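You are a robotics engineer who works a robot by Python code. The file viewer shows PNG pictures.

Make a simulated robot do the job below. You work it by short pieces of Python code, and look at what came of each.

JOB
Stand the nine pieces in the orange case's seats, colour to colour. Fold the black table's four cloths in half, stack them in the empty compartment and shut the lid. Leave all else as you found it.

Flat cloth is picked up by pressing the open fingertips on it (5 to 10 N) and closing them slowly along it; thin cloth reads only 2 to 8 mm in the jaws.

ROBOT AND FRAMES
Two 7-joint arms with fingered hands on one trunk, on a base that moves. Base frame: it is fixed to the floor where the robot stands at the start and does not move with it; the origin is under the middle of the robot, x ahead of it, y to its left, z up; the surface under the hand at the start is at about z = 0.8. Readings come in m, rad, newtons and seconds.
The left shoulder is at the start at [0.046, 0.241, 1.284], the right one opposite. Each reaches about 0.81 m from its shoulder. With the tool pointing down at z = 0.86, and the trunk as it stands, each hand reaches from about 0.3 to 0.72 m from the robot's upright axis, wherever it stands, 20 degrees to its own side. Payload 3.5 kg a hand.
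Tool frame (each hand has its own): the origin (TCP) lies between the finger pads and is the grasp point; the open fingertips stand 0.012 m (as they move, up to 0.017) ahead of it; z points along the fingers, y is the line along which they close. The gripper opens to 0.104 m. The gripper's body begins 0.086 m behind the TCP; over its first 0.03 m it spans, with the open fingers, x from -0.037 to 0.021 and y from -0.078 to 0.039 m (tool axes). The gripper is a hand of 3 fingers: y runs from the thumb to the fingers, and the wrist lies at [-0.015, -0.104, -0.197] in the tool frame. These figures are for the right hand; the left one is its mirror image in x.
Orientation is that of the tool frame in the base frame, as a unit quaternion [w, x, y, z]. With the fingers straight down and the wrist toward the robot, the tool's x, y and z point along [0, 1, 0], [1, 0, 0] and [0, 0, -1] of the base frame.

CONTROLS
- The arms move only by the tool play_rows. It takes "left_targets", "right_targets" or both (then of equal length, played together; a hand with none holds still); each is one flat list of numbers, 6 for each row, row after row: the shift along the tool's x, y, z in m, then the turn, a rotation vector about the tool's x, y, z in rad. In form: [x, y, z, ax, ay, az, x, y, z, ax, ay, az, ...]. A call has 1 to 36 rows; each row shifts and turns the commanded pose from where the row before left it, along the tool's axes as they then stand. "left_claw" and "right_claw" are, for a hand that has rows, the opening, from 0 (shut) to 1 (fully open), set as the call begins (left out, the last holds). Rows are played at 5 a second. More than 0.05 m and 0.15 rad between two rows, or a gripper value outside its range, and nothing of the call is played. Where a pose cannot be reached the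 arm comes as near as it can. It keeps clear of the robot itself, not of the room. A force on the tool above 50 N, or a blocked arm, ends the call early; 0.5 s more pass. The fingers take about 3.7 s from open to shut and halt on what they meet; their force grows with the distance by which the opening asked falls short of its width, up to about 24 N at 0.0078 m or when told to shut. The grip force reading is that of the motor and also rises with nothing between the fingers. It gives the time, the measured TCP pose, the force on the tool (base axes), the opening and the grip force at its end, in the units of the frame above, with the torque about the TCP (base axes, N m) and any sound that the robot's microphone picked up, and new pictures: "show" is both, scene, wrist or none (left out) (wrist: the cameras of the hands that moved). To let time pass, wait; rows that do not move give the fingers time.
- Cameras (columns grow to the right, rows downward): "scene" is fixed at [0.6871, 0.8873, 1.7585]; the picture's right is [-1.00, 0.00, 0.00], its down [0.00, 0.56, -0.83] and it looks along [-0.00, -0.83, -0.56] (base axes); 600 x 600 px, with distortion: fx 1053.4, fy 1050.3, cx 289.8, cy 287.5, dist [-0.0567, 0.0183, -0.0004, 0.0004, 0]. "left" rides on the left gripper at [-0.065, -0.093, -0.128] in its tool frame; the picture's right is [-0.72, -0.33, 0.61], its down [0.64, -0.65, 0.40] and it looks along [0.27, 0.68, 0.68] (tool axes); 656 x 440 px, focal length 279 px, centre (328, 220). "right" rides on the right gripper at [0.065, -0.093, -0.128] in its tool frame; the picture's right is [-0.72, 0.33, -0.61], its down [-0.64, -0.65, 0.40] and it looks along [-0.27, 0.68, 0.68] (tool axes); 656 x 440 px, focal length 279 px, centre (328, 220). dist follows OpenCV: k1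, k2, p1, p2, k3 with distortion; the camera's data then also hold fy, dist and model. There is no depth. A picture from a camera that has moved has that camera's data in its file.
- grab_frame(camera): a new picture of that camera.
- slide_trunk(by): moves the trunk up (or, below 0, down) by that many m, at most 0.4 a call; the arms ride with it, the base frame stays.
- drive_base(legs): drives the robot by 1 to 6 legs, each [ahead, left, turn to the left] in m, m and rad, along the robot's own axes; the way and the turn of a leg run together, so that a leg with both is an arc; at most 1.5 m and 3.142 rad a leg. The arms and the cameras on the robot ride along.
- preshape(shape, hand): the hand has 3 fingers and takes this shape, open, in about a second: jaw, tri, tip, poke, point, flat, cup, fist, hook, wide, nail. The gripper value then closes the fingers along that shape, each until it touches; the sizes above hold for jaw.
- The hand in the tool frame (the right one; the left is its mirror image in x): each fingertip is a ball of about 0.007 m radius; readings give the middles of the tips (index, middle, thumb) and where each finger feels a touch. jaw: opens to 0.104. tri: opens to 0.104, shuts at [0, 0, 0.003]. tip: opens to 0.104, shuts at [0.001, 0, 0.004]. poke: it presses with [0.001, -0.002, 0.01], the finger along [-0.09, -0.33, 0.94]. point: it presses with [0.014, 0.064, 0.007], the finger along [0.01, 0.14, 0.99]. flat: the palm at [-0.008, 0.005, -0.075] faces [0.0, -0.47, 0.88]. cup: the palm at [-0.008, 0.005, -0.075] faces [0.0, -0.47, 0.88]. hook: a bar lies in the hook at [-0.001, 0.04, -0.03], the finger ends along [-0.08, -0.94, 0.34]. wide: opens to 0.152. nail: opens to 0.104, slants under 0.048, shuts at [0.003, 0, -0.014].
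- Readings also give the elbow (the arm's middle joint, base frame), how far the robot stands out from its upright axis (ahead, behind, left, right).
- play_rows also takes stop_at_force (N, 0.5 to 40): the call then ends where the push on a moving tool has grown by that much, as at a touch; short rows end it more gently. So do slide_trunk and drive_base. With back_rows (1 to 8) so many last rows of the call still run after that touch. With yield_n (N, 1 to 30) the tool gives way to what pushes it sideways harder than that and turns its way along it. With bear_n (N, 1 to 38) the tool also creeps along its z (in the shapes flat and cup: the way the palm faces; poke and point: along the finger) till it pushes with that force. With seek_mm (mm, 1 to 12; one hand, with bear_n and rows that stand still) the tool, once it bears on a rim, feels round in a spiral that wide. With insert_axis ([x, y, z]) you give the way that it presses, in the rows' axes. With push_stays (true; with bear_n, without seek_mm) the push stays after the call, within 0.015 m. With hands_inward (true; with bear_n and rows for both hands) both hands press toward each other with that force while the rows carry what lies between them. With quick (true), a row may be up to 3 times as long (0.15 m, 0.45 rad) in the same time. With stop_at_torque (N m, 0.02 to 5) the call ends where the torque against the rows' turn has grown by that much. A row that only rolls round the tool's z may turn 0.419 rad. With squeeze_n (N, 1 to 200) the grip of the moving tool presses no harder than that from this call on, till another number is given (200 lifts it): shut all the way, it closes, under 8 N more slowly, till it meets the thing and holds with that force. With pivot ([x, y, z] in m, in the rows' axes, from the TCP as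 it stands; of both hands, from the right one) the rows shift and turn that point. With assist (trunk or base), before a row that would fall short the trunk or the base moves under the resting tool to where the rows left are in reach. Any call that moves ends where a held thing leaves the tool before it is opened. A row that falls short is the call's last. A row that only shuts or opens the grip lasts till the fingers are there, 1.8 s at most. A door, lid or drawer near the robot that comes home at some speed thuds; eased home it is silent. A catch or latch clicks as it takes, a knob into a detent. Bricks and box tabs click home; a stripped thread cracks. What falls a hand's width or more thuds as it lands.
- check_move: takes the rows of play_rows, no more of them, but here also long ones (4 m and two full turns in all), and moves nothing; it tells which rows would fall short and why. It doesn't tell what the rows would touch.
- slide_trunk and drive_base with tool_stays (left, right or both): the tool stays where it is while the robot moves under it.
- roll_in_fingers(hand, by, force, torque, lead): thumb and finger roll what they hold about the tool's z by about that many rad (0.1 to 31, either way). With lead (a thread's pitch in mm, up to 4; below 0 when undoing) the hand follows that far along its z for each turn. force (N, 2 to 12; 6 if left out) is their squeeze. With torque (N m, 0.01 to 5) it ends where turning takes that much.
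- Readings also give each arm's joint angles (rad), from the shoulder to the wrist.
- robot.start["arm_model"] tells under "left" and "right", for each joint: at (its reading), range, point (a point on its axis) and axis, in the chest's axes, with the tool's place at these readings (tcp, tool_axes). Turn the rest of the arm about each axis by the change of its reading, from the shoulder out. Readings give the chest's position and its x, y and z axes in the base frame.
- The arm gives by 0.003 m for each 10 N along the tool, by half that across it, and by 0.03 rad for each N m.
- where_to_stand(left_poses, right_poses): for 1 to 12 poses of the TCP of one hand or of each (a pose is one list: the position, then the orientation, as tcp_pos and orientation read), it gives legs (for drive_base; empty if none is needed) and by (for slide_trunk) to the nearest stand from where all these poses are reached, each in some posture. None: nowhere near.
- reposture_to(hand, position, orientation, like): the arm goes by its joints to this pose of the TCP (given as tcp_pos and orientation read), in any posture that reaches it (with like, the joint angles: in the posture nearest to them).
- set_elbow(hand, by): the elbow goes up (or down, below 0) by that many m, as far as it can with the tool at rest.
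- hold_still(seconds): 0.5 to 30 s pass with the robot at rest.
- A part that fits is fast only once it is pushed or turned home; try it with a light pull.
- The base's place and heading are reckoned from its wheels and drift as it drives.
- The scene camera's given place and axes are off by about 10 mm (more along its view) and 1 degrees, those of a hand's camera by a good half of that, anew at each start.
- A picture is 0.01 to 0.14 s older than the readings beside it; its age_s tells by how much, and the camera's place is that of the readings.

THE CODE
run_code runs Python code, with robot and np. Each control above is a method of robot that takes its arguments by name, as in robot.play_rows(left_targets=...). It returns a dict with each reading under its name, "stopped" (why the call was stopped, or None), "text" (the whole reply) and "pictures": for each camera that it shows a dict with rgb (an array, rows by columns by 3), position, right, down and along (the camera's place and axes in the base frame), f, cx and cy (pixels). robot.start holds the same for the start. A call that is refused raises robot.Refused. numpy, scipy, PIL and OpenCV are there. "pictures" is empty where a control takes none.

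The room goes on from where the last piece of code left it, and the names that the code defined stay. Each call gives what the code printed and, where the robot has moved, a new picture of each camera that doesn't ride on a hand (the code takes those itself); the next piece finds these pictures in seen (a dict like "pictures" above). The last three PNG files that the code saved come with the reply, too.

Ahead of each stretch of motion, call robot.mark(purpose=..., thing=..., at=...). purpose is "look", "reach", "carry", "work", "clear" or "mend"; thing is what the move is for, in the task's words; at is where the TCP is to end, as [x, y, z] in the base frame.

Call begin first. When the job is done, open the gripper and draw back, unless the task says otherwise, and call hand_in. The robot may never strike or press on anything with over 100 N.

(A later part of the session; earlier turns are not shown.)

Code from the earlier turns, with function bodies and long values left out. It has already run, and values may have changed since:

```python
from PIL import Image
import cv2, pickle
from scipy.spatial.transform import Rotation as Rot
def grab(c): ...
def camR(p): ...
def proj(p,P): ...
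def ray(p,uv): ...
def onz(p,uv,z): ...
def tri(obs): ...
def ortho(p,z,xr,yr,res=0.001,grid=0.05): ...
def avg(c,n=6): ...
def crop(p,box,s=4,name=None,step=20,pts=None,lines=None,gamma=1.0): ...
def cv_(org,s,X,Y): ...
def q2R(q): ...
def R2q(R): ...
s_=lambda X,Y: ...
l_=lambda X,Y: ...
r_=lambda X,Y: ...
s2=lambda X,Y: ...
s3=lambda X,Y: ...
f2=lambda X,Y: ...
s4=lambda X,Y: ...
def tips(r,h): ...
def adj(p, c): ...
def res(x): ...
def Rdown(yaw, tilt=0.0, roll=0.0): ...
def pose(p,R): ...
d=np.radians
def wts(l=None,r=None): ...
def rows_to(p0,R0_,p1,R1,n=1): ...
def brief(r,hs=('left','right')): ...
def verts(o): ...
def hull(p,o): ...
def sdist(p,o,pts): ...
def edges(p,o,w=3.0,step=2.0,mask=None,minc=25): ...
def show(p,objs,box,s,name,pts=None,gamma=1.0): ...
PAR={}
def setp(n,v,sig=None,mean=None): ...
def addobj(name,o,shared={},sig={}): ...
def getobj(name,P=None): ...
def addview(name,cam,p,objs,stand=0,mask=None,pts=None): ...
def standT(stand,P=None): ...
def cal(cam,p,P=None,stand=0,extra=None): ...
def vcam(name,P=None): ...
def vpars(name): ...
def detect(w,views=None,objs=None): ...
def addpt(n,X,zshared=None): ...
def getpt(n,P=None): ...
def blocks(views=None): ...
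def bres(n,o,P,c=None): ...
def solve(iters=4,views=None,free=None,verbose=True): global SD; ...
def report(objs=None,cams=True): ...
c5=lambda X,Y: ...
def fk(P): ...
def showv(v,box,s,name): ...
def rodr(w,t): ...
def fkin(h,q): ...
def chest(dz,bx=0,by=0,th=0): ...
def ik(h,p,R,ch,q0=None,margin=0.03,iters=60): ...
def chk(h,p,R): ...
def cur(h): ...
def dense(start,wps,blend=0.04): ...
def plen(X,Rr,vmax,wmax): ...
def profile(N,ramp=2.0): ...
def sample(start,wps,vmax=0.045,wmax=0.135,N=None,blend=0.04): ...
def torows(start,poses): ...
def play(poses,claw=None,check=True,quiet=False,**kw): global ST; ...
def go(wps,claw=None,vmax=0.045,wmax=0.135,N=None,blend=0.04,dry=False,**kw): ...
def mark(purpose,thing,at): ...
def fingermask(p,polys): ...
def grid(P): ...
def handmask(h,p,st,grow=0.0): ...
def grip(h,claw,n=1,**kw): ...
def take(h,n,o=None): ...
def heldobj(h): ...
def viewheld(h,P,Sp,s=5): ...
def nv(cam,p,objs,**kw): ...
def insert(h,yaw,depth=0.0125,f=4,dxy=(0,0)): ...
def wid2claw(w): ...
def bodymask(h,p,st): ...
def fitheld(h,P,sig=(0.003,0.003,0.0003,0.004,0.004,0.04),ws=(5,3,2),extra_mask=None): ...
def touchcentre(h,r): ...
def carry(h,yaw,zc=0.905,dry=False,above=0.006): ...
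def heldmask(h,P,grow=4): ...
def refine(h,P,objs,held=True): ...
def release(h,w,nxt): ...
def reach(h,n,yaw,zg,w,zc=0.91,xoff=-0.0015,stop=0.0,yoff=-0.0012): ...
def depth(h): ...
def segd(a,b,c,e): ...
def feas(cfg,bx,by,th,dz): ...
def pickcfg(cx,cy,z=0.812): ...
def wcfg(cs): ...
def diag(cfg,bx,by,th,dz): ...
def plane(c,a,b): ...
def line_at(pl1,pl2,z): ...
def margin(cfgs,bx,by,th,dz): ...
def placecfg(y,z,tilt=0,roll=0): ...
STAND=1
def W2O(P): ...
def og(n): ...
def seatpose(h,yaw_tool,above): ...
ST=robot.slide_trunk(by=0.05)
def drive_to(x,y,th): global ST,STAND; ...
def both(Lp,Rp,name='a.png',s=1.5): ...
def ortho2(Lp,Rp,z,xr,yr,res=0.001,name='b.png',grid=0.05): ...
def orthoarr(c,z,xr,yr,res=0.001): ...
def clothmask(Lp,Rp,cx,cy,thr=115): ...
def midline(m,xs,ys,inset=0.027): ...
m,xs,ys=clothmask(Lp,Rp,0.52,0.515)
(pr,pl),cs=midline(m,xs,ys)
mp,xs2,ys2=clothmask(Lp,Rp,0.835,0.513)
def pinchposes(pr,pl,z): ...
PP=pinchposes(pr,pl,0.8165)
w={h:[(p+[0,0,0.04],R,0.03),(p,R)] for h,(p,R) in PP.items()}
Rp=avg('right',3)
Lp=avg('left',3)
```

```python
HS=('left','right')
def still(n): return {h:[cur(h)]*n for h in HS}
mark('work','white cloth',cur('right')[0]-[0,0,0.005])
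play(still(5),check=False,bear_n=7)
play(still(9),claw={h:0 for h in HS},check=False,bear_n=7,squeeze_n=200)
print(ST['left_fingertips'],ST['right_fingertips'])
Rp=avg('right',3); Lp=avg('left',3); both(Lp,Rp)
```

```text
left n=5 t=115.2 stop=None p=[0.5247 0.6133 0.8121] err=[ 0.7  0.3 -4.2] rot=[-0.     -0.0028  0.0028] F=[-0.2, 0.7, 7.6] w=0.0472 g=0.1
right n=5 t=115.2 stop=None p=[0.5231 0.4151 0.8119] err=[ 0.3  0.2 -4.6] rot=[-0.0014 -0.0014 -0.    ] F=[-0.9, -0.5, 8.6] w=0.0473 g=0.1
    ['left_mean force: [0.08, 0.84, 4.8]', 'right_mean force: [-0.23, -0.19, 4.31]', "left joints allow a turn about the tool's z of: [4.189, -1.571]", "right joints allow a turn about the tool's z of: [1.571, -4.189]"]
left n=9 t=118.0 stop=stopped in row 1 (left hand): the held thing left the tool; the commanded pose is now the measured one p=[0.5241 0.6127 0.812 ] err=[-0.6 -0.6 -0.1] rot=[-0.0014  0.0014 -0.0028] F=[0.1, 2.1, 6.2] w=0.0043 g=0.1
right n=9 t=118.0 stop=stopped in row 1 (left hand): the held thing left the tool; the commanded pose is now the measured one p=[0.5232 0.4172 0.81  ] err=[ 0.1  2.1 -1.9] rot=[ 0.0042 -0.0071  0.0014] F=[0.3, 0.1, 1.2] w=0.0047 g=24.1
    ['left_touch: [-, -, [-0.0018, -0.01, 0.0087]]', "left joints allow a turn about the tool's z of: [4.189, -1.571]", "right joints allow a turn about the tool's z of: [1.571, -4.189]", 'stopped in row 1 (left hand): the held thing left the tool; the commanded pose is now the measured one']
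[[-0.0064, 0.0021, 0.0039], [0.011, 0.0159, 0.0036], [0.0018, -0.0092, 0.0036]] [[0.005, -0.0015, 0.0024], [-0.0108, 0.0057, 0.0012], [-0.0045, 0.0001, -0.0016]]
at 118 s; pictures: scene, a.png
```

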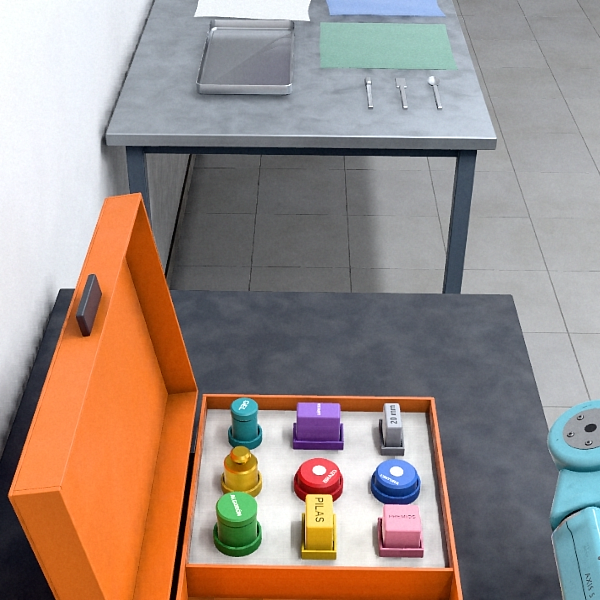

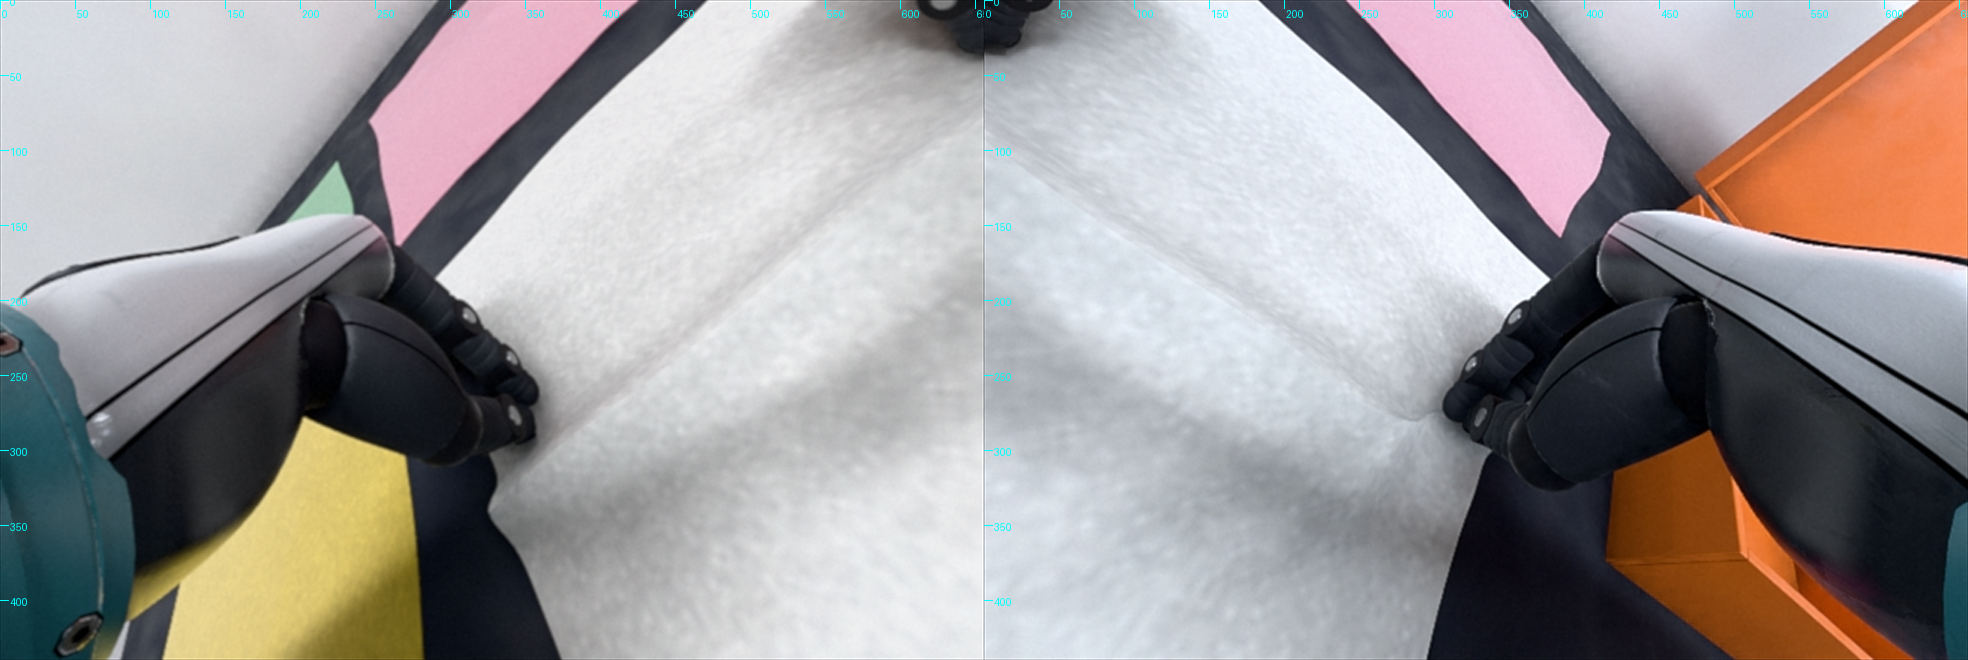

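```python
print(ST['text'])
Rp=avg('right',8); Lp=avg('left',8)
def enh(P,lo=120,hi=255):
    q=dict(P); a=P['rgb'].astype(float); g=a.mean(-1,keepdims=True)
    q['rgb']=np.where(g>lo,np.clip((a-lo)/(hi-lo),0,1)**1.6*200+55,a*0.9).astype(np.uint8); return q
a=crop(enh(Lp),(260,170,480,400),4,None,50); b=crop(enh(Rp),(190,170,410,400),4,None,50)
im=Image.new('RGB',(a.width*2,a.height)); im.paste(a,(0,0)); im.paste(b,(a.width,0)); im.save('a.png')
ortho2(enh(Lp),enh(Rp),0.801,(0.36,0.72),(0.33,0.70),0.0005)
```

```text
t: 118.0
left_tcp_pos: [0.5241, 0.6127, 0.812]
left_orientation: [-0.001, 0.712, 0.702, 0.002]
left_force: [0.1, 2.1, 6.2]
left_wrist_torque: [0.0, 0.1, -0.04]
left_grip_width: 0.0043
left_gripper_force: 0.1
left_shape: jaw
left_fingertips: [[-0.0064, 0.0021, 0.0039], [0.011, 0.0159, 0.0036], [0.0018, -0.0092, 0.0036]]
left_touch: [-, -, [-0.0018, -0.01, 0.0087]]
left_joint angles: [1.283, 0.599, -1.484, 2.119, 0.49, -1.55, 1.463]
left_elbow: [0.37, 0.904, 1.009]
right_tcp_pos: [0.5232, 0.4172, 0.81]
right_orientation: [0.001, 0.71, 0.705, 0.006]
right_force: [0.3, 0.1, 1.2]
right_wrist_torque: [0.01, -0.04, -0.01]
right_grip_width: 0.0047
right_gripper_force: 24.1
right_shape: jaw
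right_fingertips: [[0.005, -0.0015, 0.0024], [-0.0108, 0.0057, 0.0012], [-0.0045, 0.0001, -0.0016]]
right_joint angles: [1.29, 0.618, -1.506, 2.14, 0.478, -1.553, 1.518]
right_elbow: [0.375, 0.125, 1.011]
left joints allow a turn about the tool's z of: [4.189, -1.571]
right joints allow a turn about the tool's z of: [1.571, -4.189]
trunk travel left (down, up): [-0.228, 0.526]
robot x, y, heading: [0.0476, 0.5146, 0.011]
stands out: [0.53, 0.24, 0.45, 0.45]
chest position: [0.1173, 0.5146, 1.1336]
chest axes: [[0.9813, 0.0091, -0.1923], [-0.0092, 1.0, -0.0001], [0.1923, 0.0018, 0.9813]]
stopped in row 1 (left hand): the held thing left the tool; the commanded pose is now the measured one
at 118 s; pictures: a.png, b.png
```

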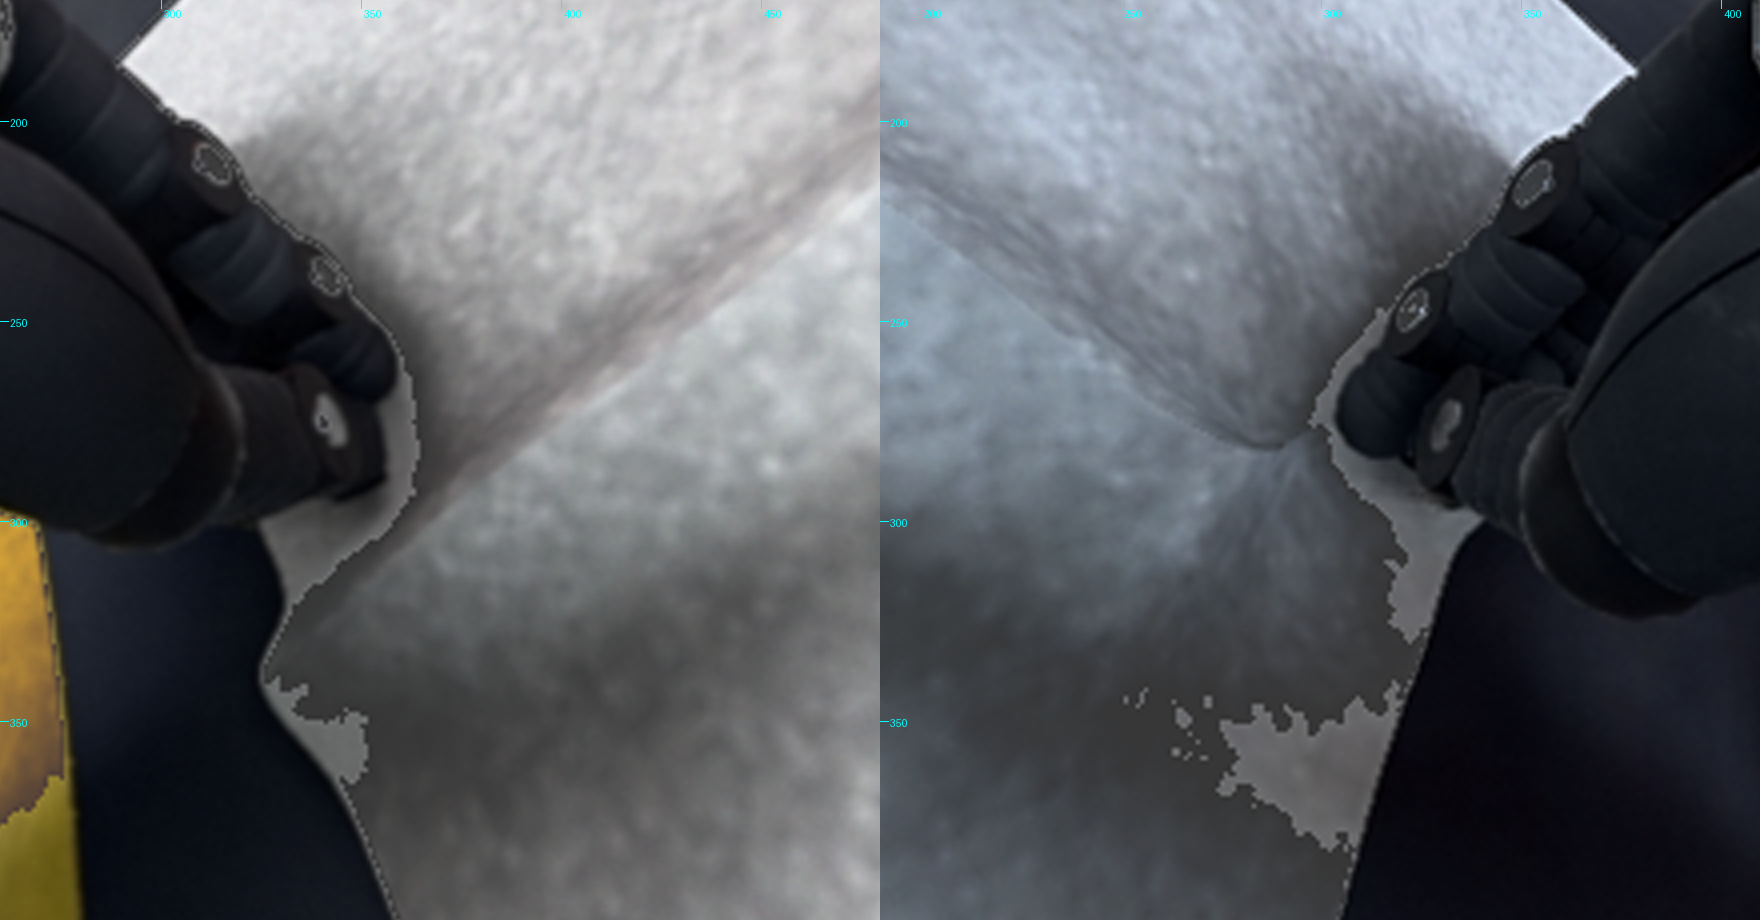

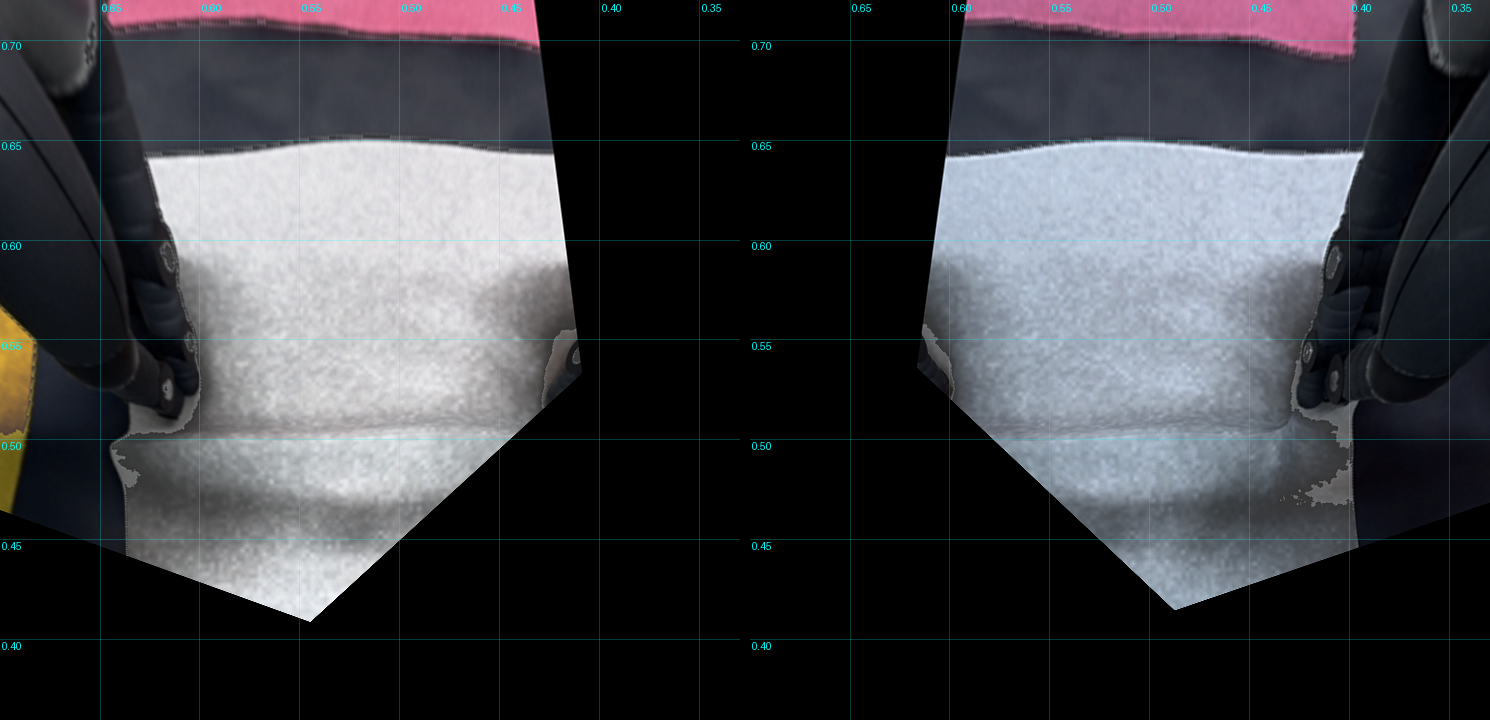

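```python
mark('mend','white cloth',cur('right')[0]+[0,0,0.02])
go({h:[(cur(h)[0]+[0,0,0.02],cur(h)[1])] for h in HS},vmax=0.008)
print(ST['left_fingertips'],ST['right_fingertips'])
Rp=avg('right',4); Lp=avg('left',4); both(Lp,Rp)
```

```text
left n=5 t=120.6 stop=None p=[0.5238 0.6119 0.8296] err=[-0.3 -0.8 -2.4] rot=[0.0014 0.0014 0.    ] F=[0.1, 0.7, 0.0] w=0.0 g=2.8
right n=5 t=120.6 stop=None p=[0.5228 0.4182 0.8296] err=[-0.4  1.  -0.4] rot=[0.     0.0028 0.    ] F=[-0.5, 0.3, -0.2] w=0.0013 g=3.0
    ["left joints allow a turn about the tool's z of: [4.189, -1.571]", "right joints allow a turn about the tool's z of: [1.571, -4.189]"]
[[-0.0066, 0.0031, 0.0041], [0.0109, 0.0036, 0.0038], [0.0015, -0.0048, 0.0033]] [[0.0063, -0.0031, 0.0019], [-0.0115, 0.0086, 0.004], [-0.004, -0.0044, -0.0006]]
at 121 s; pictures: scene, a.png
```

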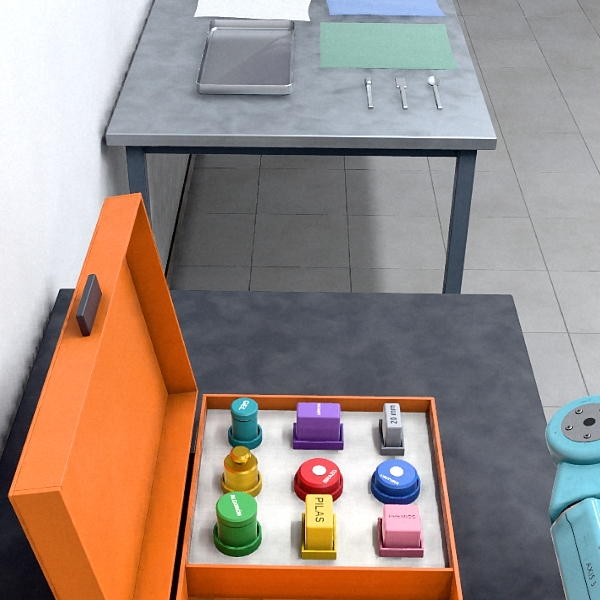

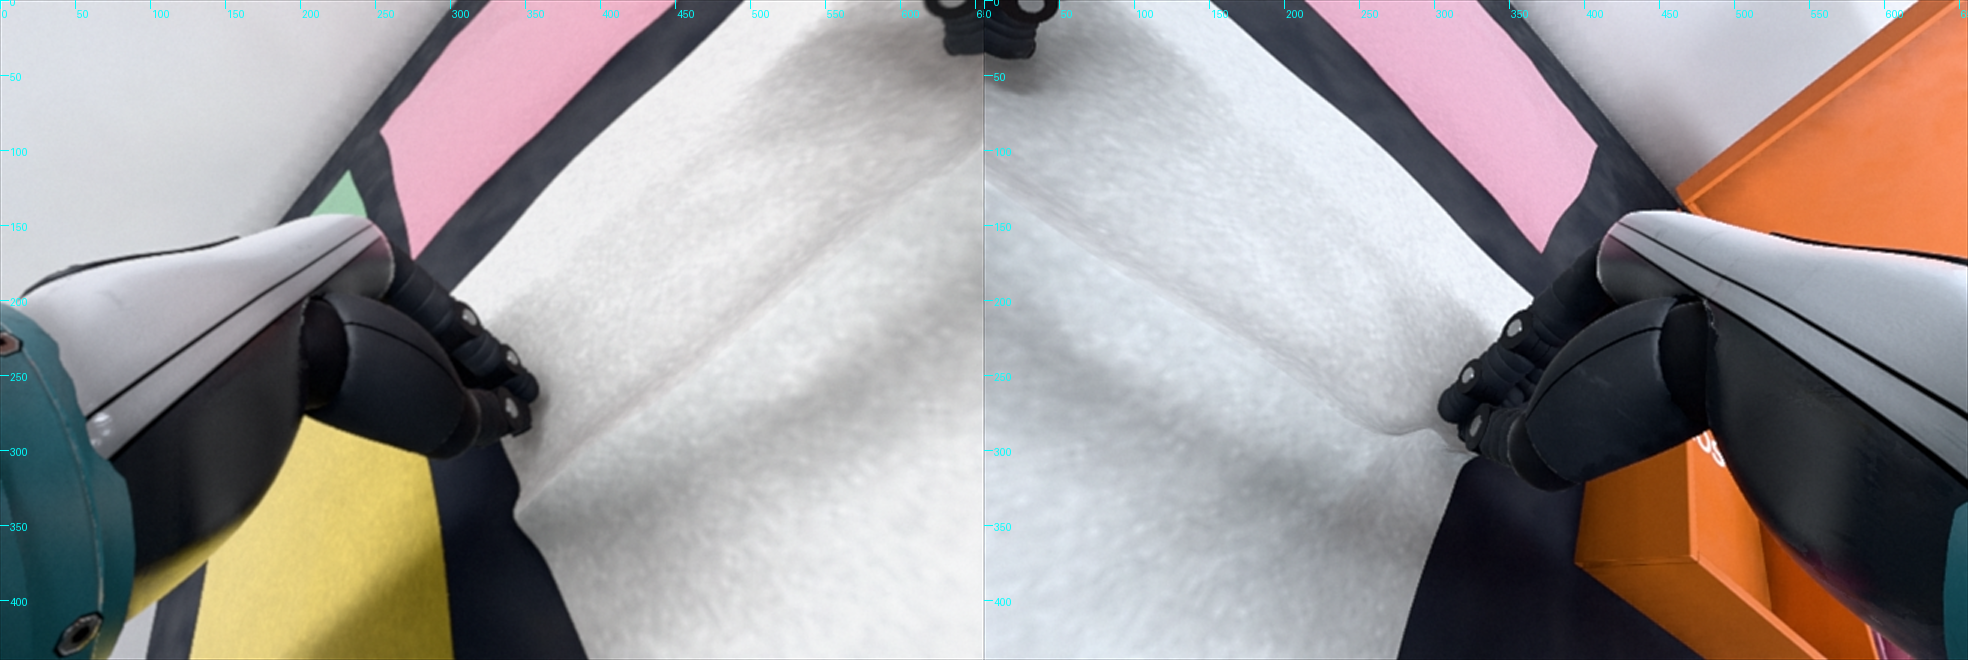

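```python
Rp=avg('right',10); Lp=avg('left',10)
def enh(P,lo=60,hi=240):
    q=dict(P); a=P['rgb'].astype(float); g=cv2.GaussianBlur(a,(0,0),12); q['rgb']=np.clip(128+(g-128)*0.6+(a-g)*2.0,0,255).astype(np.uint8); return q
a=crop(enh(Lp),(536,0,656,120),7,None,50); b=crop(enh(Rp),(250,230,370,350),7,None,50)
im=Image.new('RGB',(a.width*2,a.height)); im.paste(a,(0,0)); im.paste(b,(a.width,0)); im.save('a.png')
ortho2(Lp,Rp,0.801,(0.36,0.72),(0.33,0.70),0.0005)
```

```text
at 123 s; pictures: a.png, b.png
```

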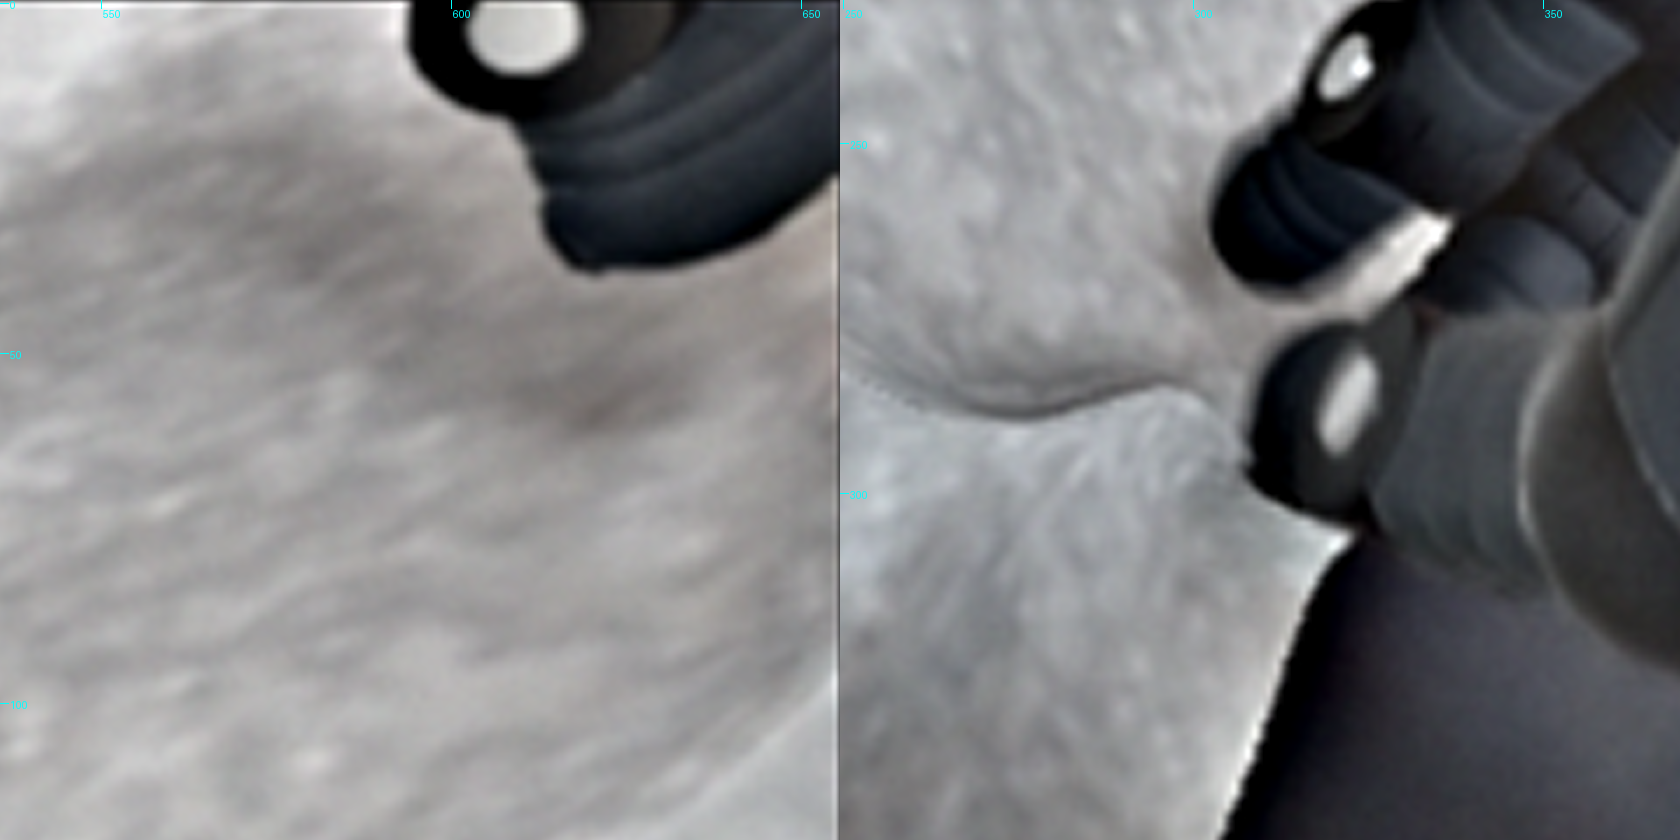

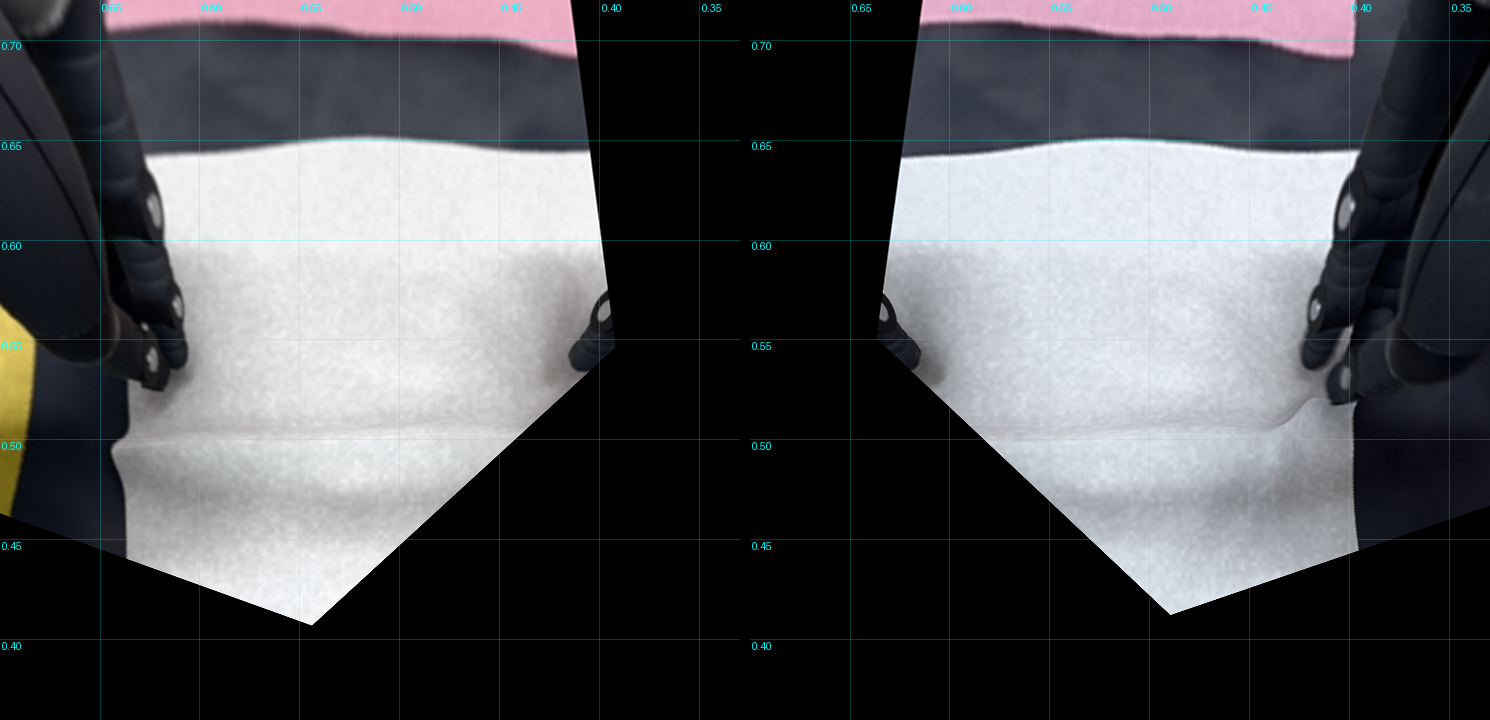

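```python
PP=pinchposes(pr+[-0.003,0.006],pl+[-0.004,-0.003],0.8165)
mark('mend','white cloth',PP['right'][0])
play({h:[cur(h)] for h in HS},claw={h:0.9 for h in HS},check=False,quiet=True)
go({h:[(p,R)] for h,(p,R) in PP.items()},vmax=0.008,N=6)
T0={h:(np.array(ST[h+'_force']),np.array(ST[h+'_wrist_torque'])) for h in HS}
print(T0,ST['left_fingertips'],ST['right_fingertips'])
play(still(5),check=False,bear_n=7)
for h in HS: print(h,np.array(ST[h+'_force'])-T0[h][0],np.array(ST[h+'_wrist_torque'])-T0[h][1],ST[h+'_fingertips'],ST.get(h+'_touch'))
Rp=avg('right',3); Lp=avg('left',3); both(Lp,Rp); ortho2(Lp,Rp,0.801,(0.36,0.72),(0.33,0.70),0.0005)
```

```text
right n=6 t=126.5 stop=None p=[0.5193 0.4211 0.8173] err=[0.2376 0.181  0.8   ] rot=[-0.0014  0.0014 -0.0021] F=[-0.4, 0.0, 0.4] w=0.0956 g=0.1
left n=6 t=126.5 stop=None p=[0.5201 0.6088 0.8159] err=[ 0.1077 -0.1564 -0.6   ] rot=[-0.0028  0.     -0.0007] F=[0.5, 0.3, 0.1] w=0.0958 g=0.0
    ["left joints allow a turn about the tool's z of: [4.189, -1.571]", "right joints allow a turn about the tool's z of: [1.571, -4.189]"]
{'left': (array([0.5, 0.3, 0.1]), array([-0.03,  0.08, -0.06])), 'right': (array([-0.4,  0. ,  0.4]), array([ 0.  , -0.04,  0.01]))} [[-0.0058, 0.0487, 0.0068], [0.0114, 0.0527, 0.0045], [-0.0002, -0.0546, 0.0035]] [[0.0064, 0.0524, 0.0047], [-0.0107, 0.0524, 0.004], [0.0004, -0.0551, 0.0028]]
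left n=5 t=128.0 stop=None p=[0.5206 0.6085 0.8115] err=[ 0.5 -0.3 -4.4] rot=[-0.     -0.0085  0.0028] F=[0.1, 1.6, 8.4] w=0.0935 g=0.1
right n=5 t=128.0 stop=None p=[0.5195 0.4211 0.8112] err=[ 0.2  0.  -6.1] rot=[-0.0015 -0.0099 -0.0014] F=[-1.3, -0.9, 7.5] w=0.0945 g=0.2
    ['left_mean force: [-0.15, 1.02, 4.23]', 'right_mean force: [-0.83, -0.25, 4.58]', "left joints allow a turn about the tool's z of: [4.189, -1.571]", "right joints allow a turn about the tool's z of: [1.571, -4.189]"]
left [-0.4  1.3  8.3] [ 0.04 -0.01  0.12] [[-0.0056, 0.0582, 0.0027], [0.0114, 0.0527, 0.0045], [-0.0002, -0.0546, 0.0035]] None
right [-0.9 -0.9  7.1] [-0.05 -0.15 -0.05] [[0.0064, 0.0524, 0.0047], [-0.0107, 0.0524, 0.004], [0.0004, -0.0551, 0.0028]] None
at 128 s; pictures: scene, a.png, b.png
```

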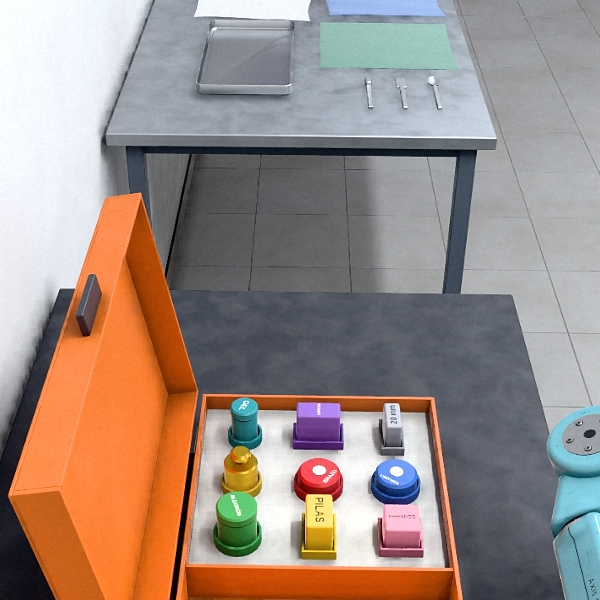

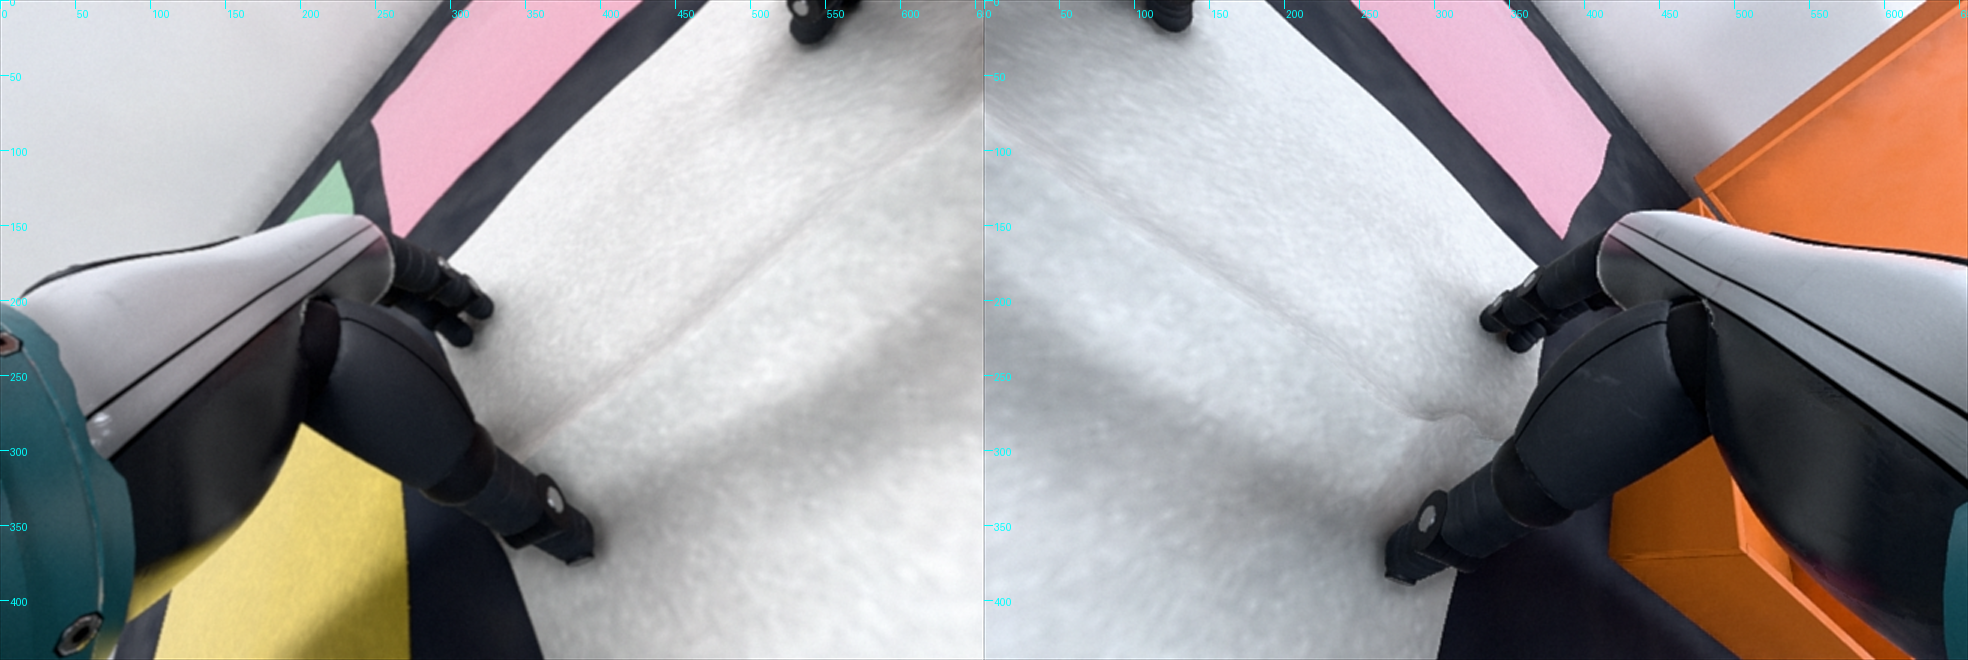

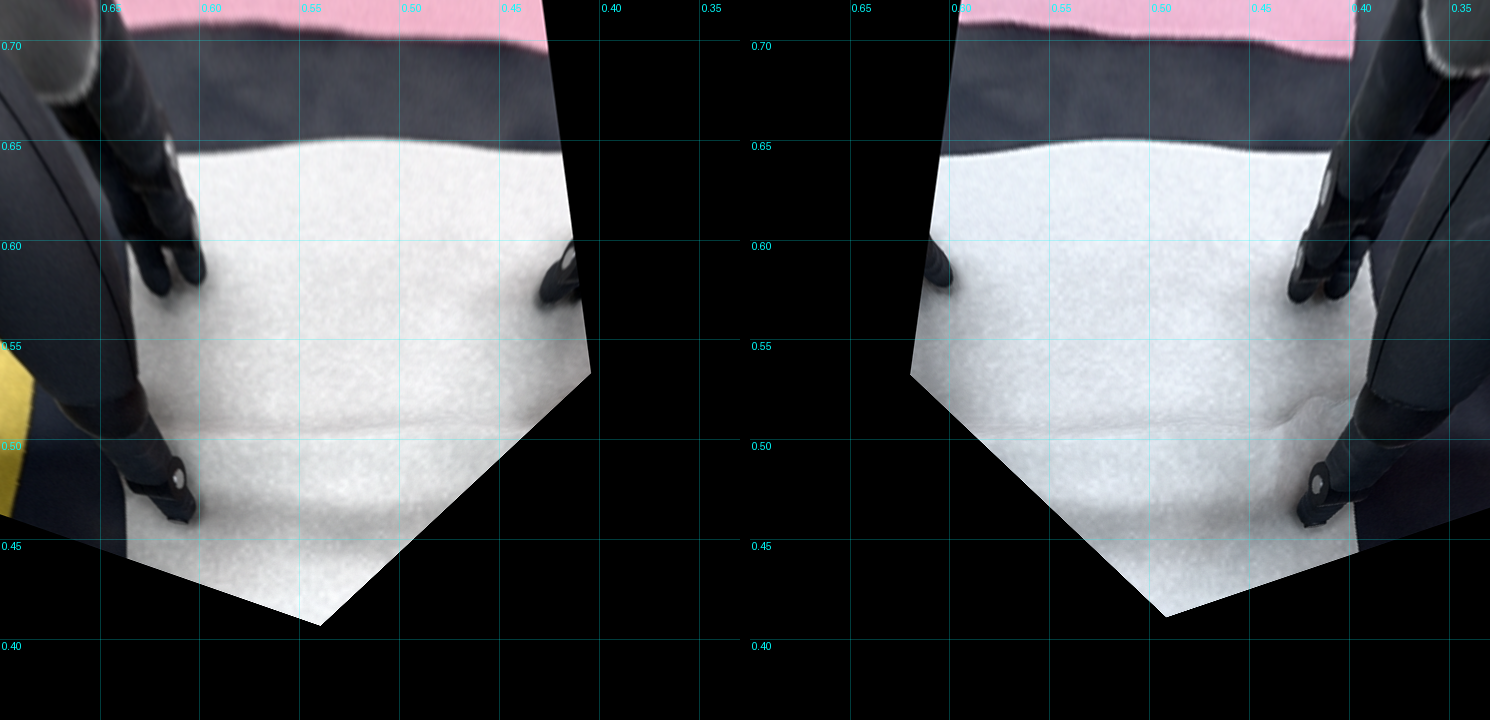

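```python
def tilted(h,a):
    p,R=cur(h); return (p,R@Rot.from_euler('x',-a).as_matrix())
Pb=(Lp,Rp)
mark('work','white cloth',cur('right')[0])
play({'left':[cur('left')]*2,'right':[tilted('right',0.012)]*2},claw={h:0.5 for h in HS},check=False,bear_n=7)
for h in HS: print(h,np.array(ST[h+'_force'])-T0[h][0],np.array(ST[h+'_wrist_torque'])-T0[h][1],ST[h+'_fingertips'],ST.get(h+'_touch'))
Rp=avg('right',3); Lp=avg('left',3); both(Lp,Rp); ortho2(Lp,Rp,0.801,(0.36,0.72),(0.33,0.70),0.0005)
```

```text
left n=2 t=128.9 stop=None p=[0.5199 0.6083 0.8119] err=[-0.7 -0.2  0.4] rot=[-0.0028  0.     -0.0043] F=[-2.4, 1.0, 6.2] w=0.0657 g=0.1
right n=2 t=128.9 stop=None p=[0.5197 0.4217 0.8118] err=[0.2 0.6 0.6] rot=[0.0014 0.0078 0.0056] F=[1.7, 1.2, 8.6] w=0.0687 g=7.5
    ["left joints allow a turn about the tool's z of: [4.189, -1.571]", "right joints allow a turn about the tool's z of: [1.571, -4.189]"]
left [-2.9  0.7  6.1] [-0.05 -0.19 -0.04] [[-0.0054, 0.0351, 0.0041], [0.0106, 0.0484, 0.0038], [0.0009, -0.0385, 0.0022]] None
right [2.1 1.2 8.2] [-0.09  0.36 -0.08] [[0.0058, 0.0353, 0.0038], [-0.0111, 0.0381, 0.0049], [-0.0001, -0.0459, 0.0028]] None
at 129 s; pictures: scene, a.png, b.png
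```

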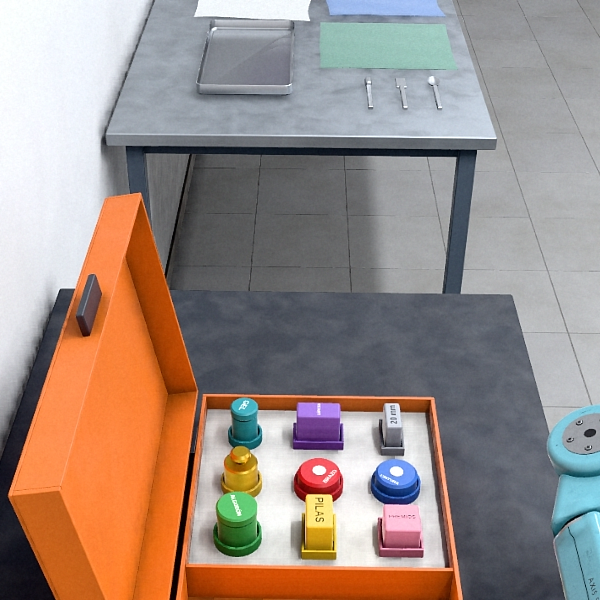

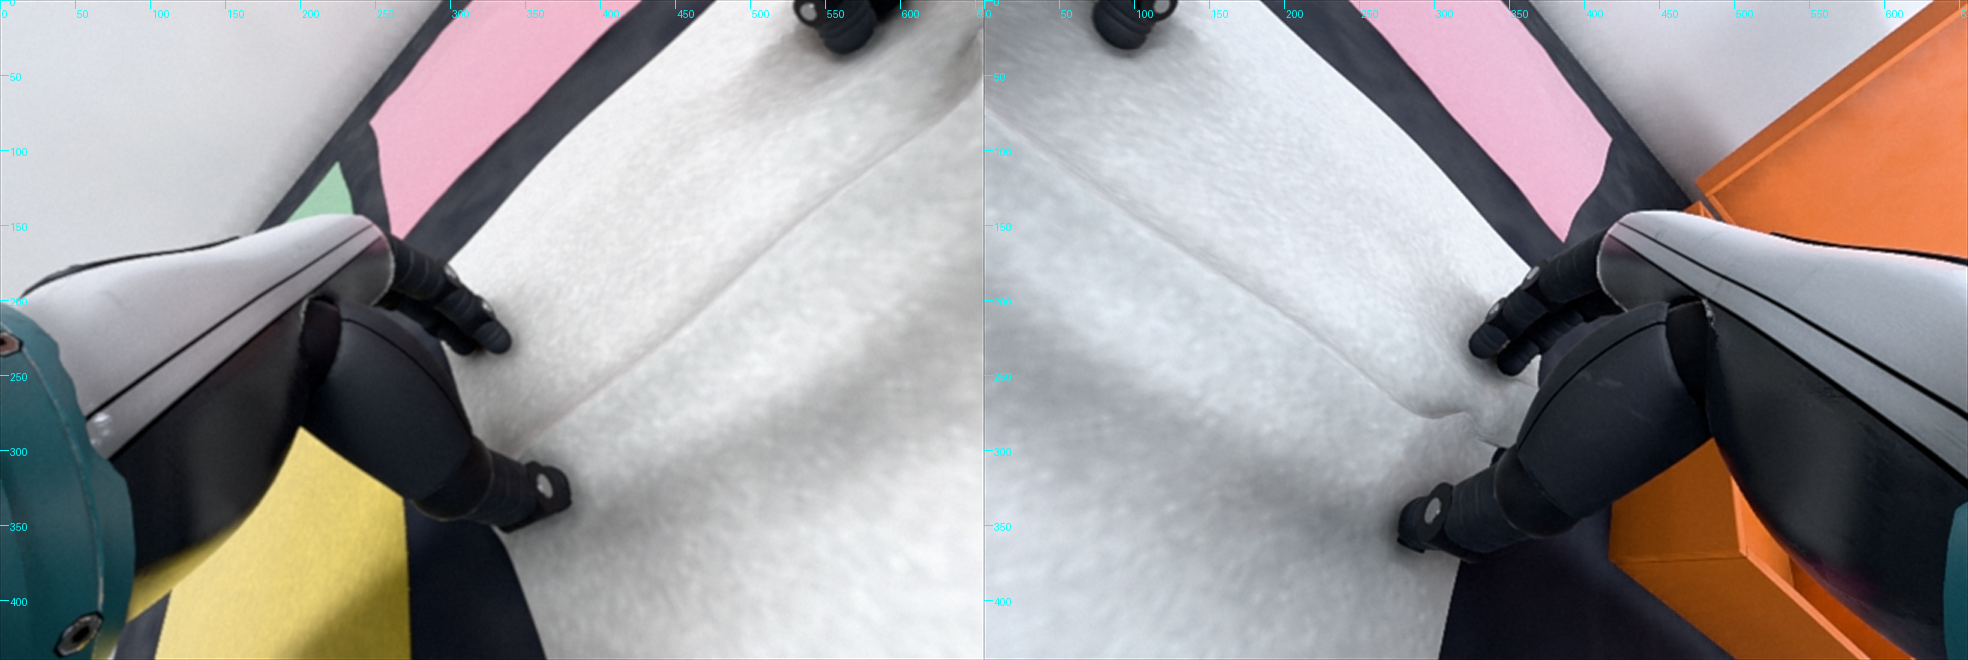

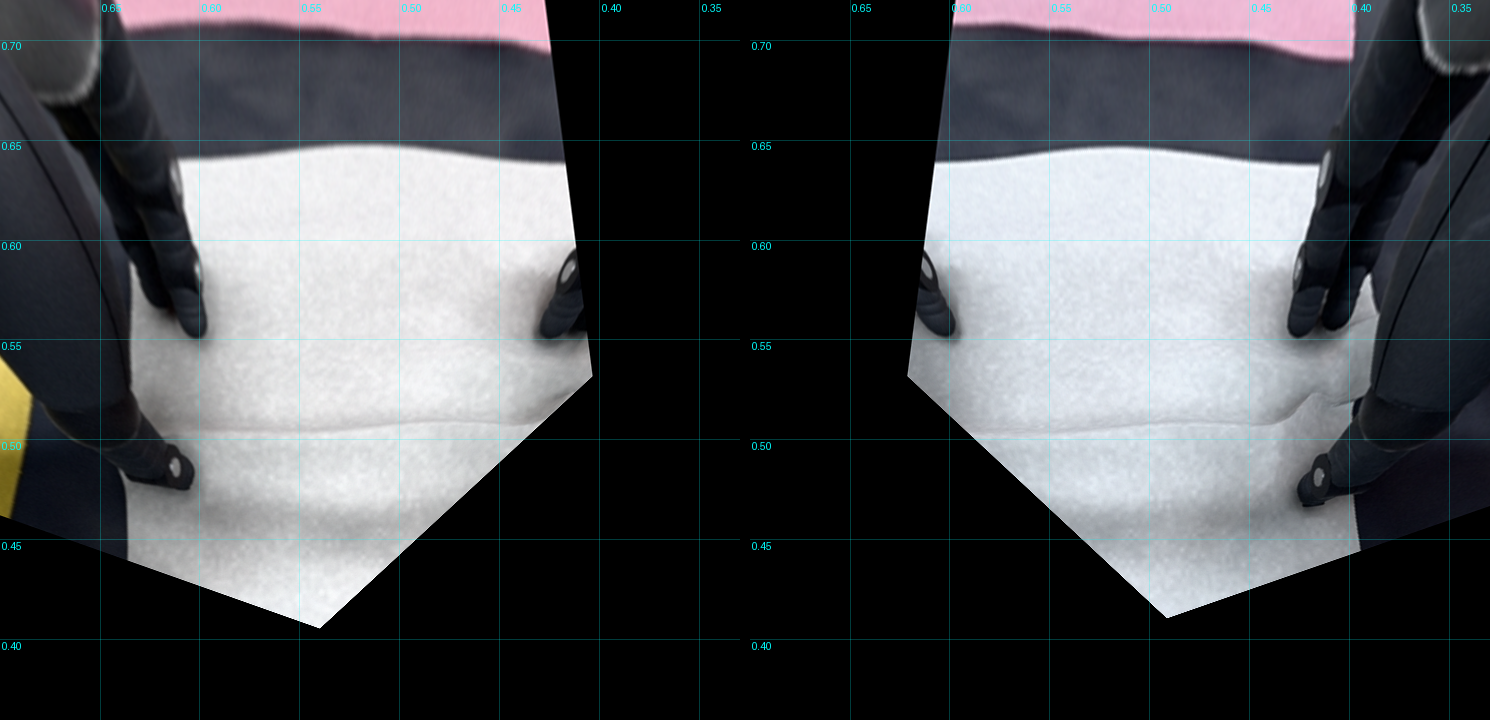

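```python
r=robot.grab_frame(camera='left'); print(r['text'])
Rp=avg('right',3); Lp=avg('left',3); both(Lp,Rp); ortho2(Lp,Rp,0.801,(0.36,0.72),(0.33,0.70),0.0005)
```

```text
taken
at 130 s; pictures: a.png, b.png
```

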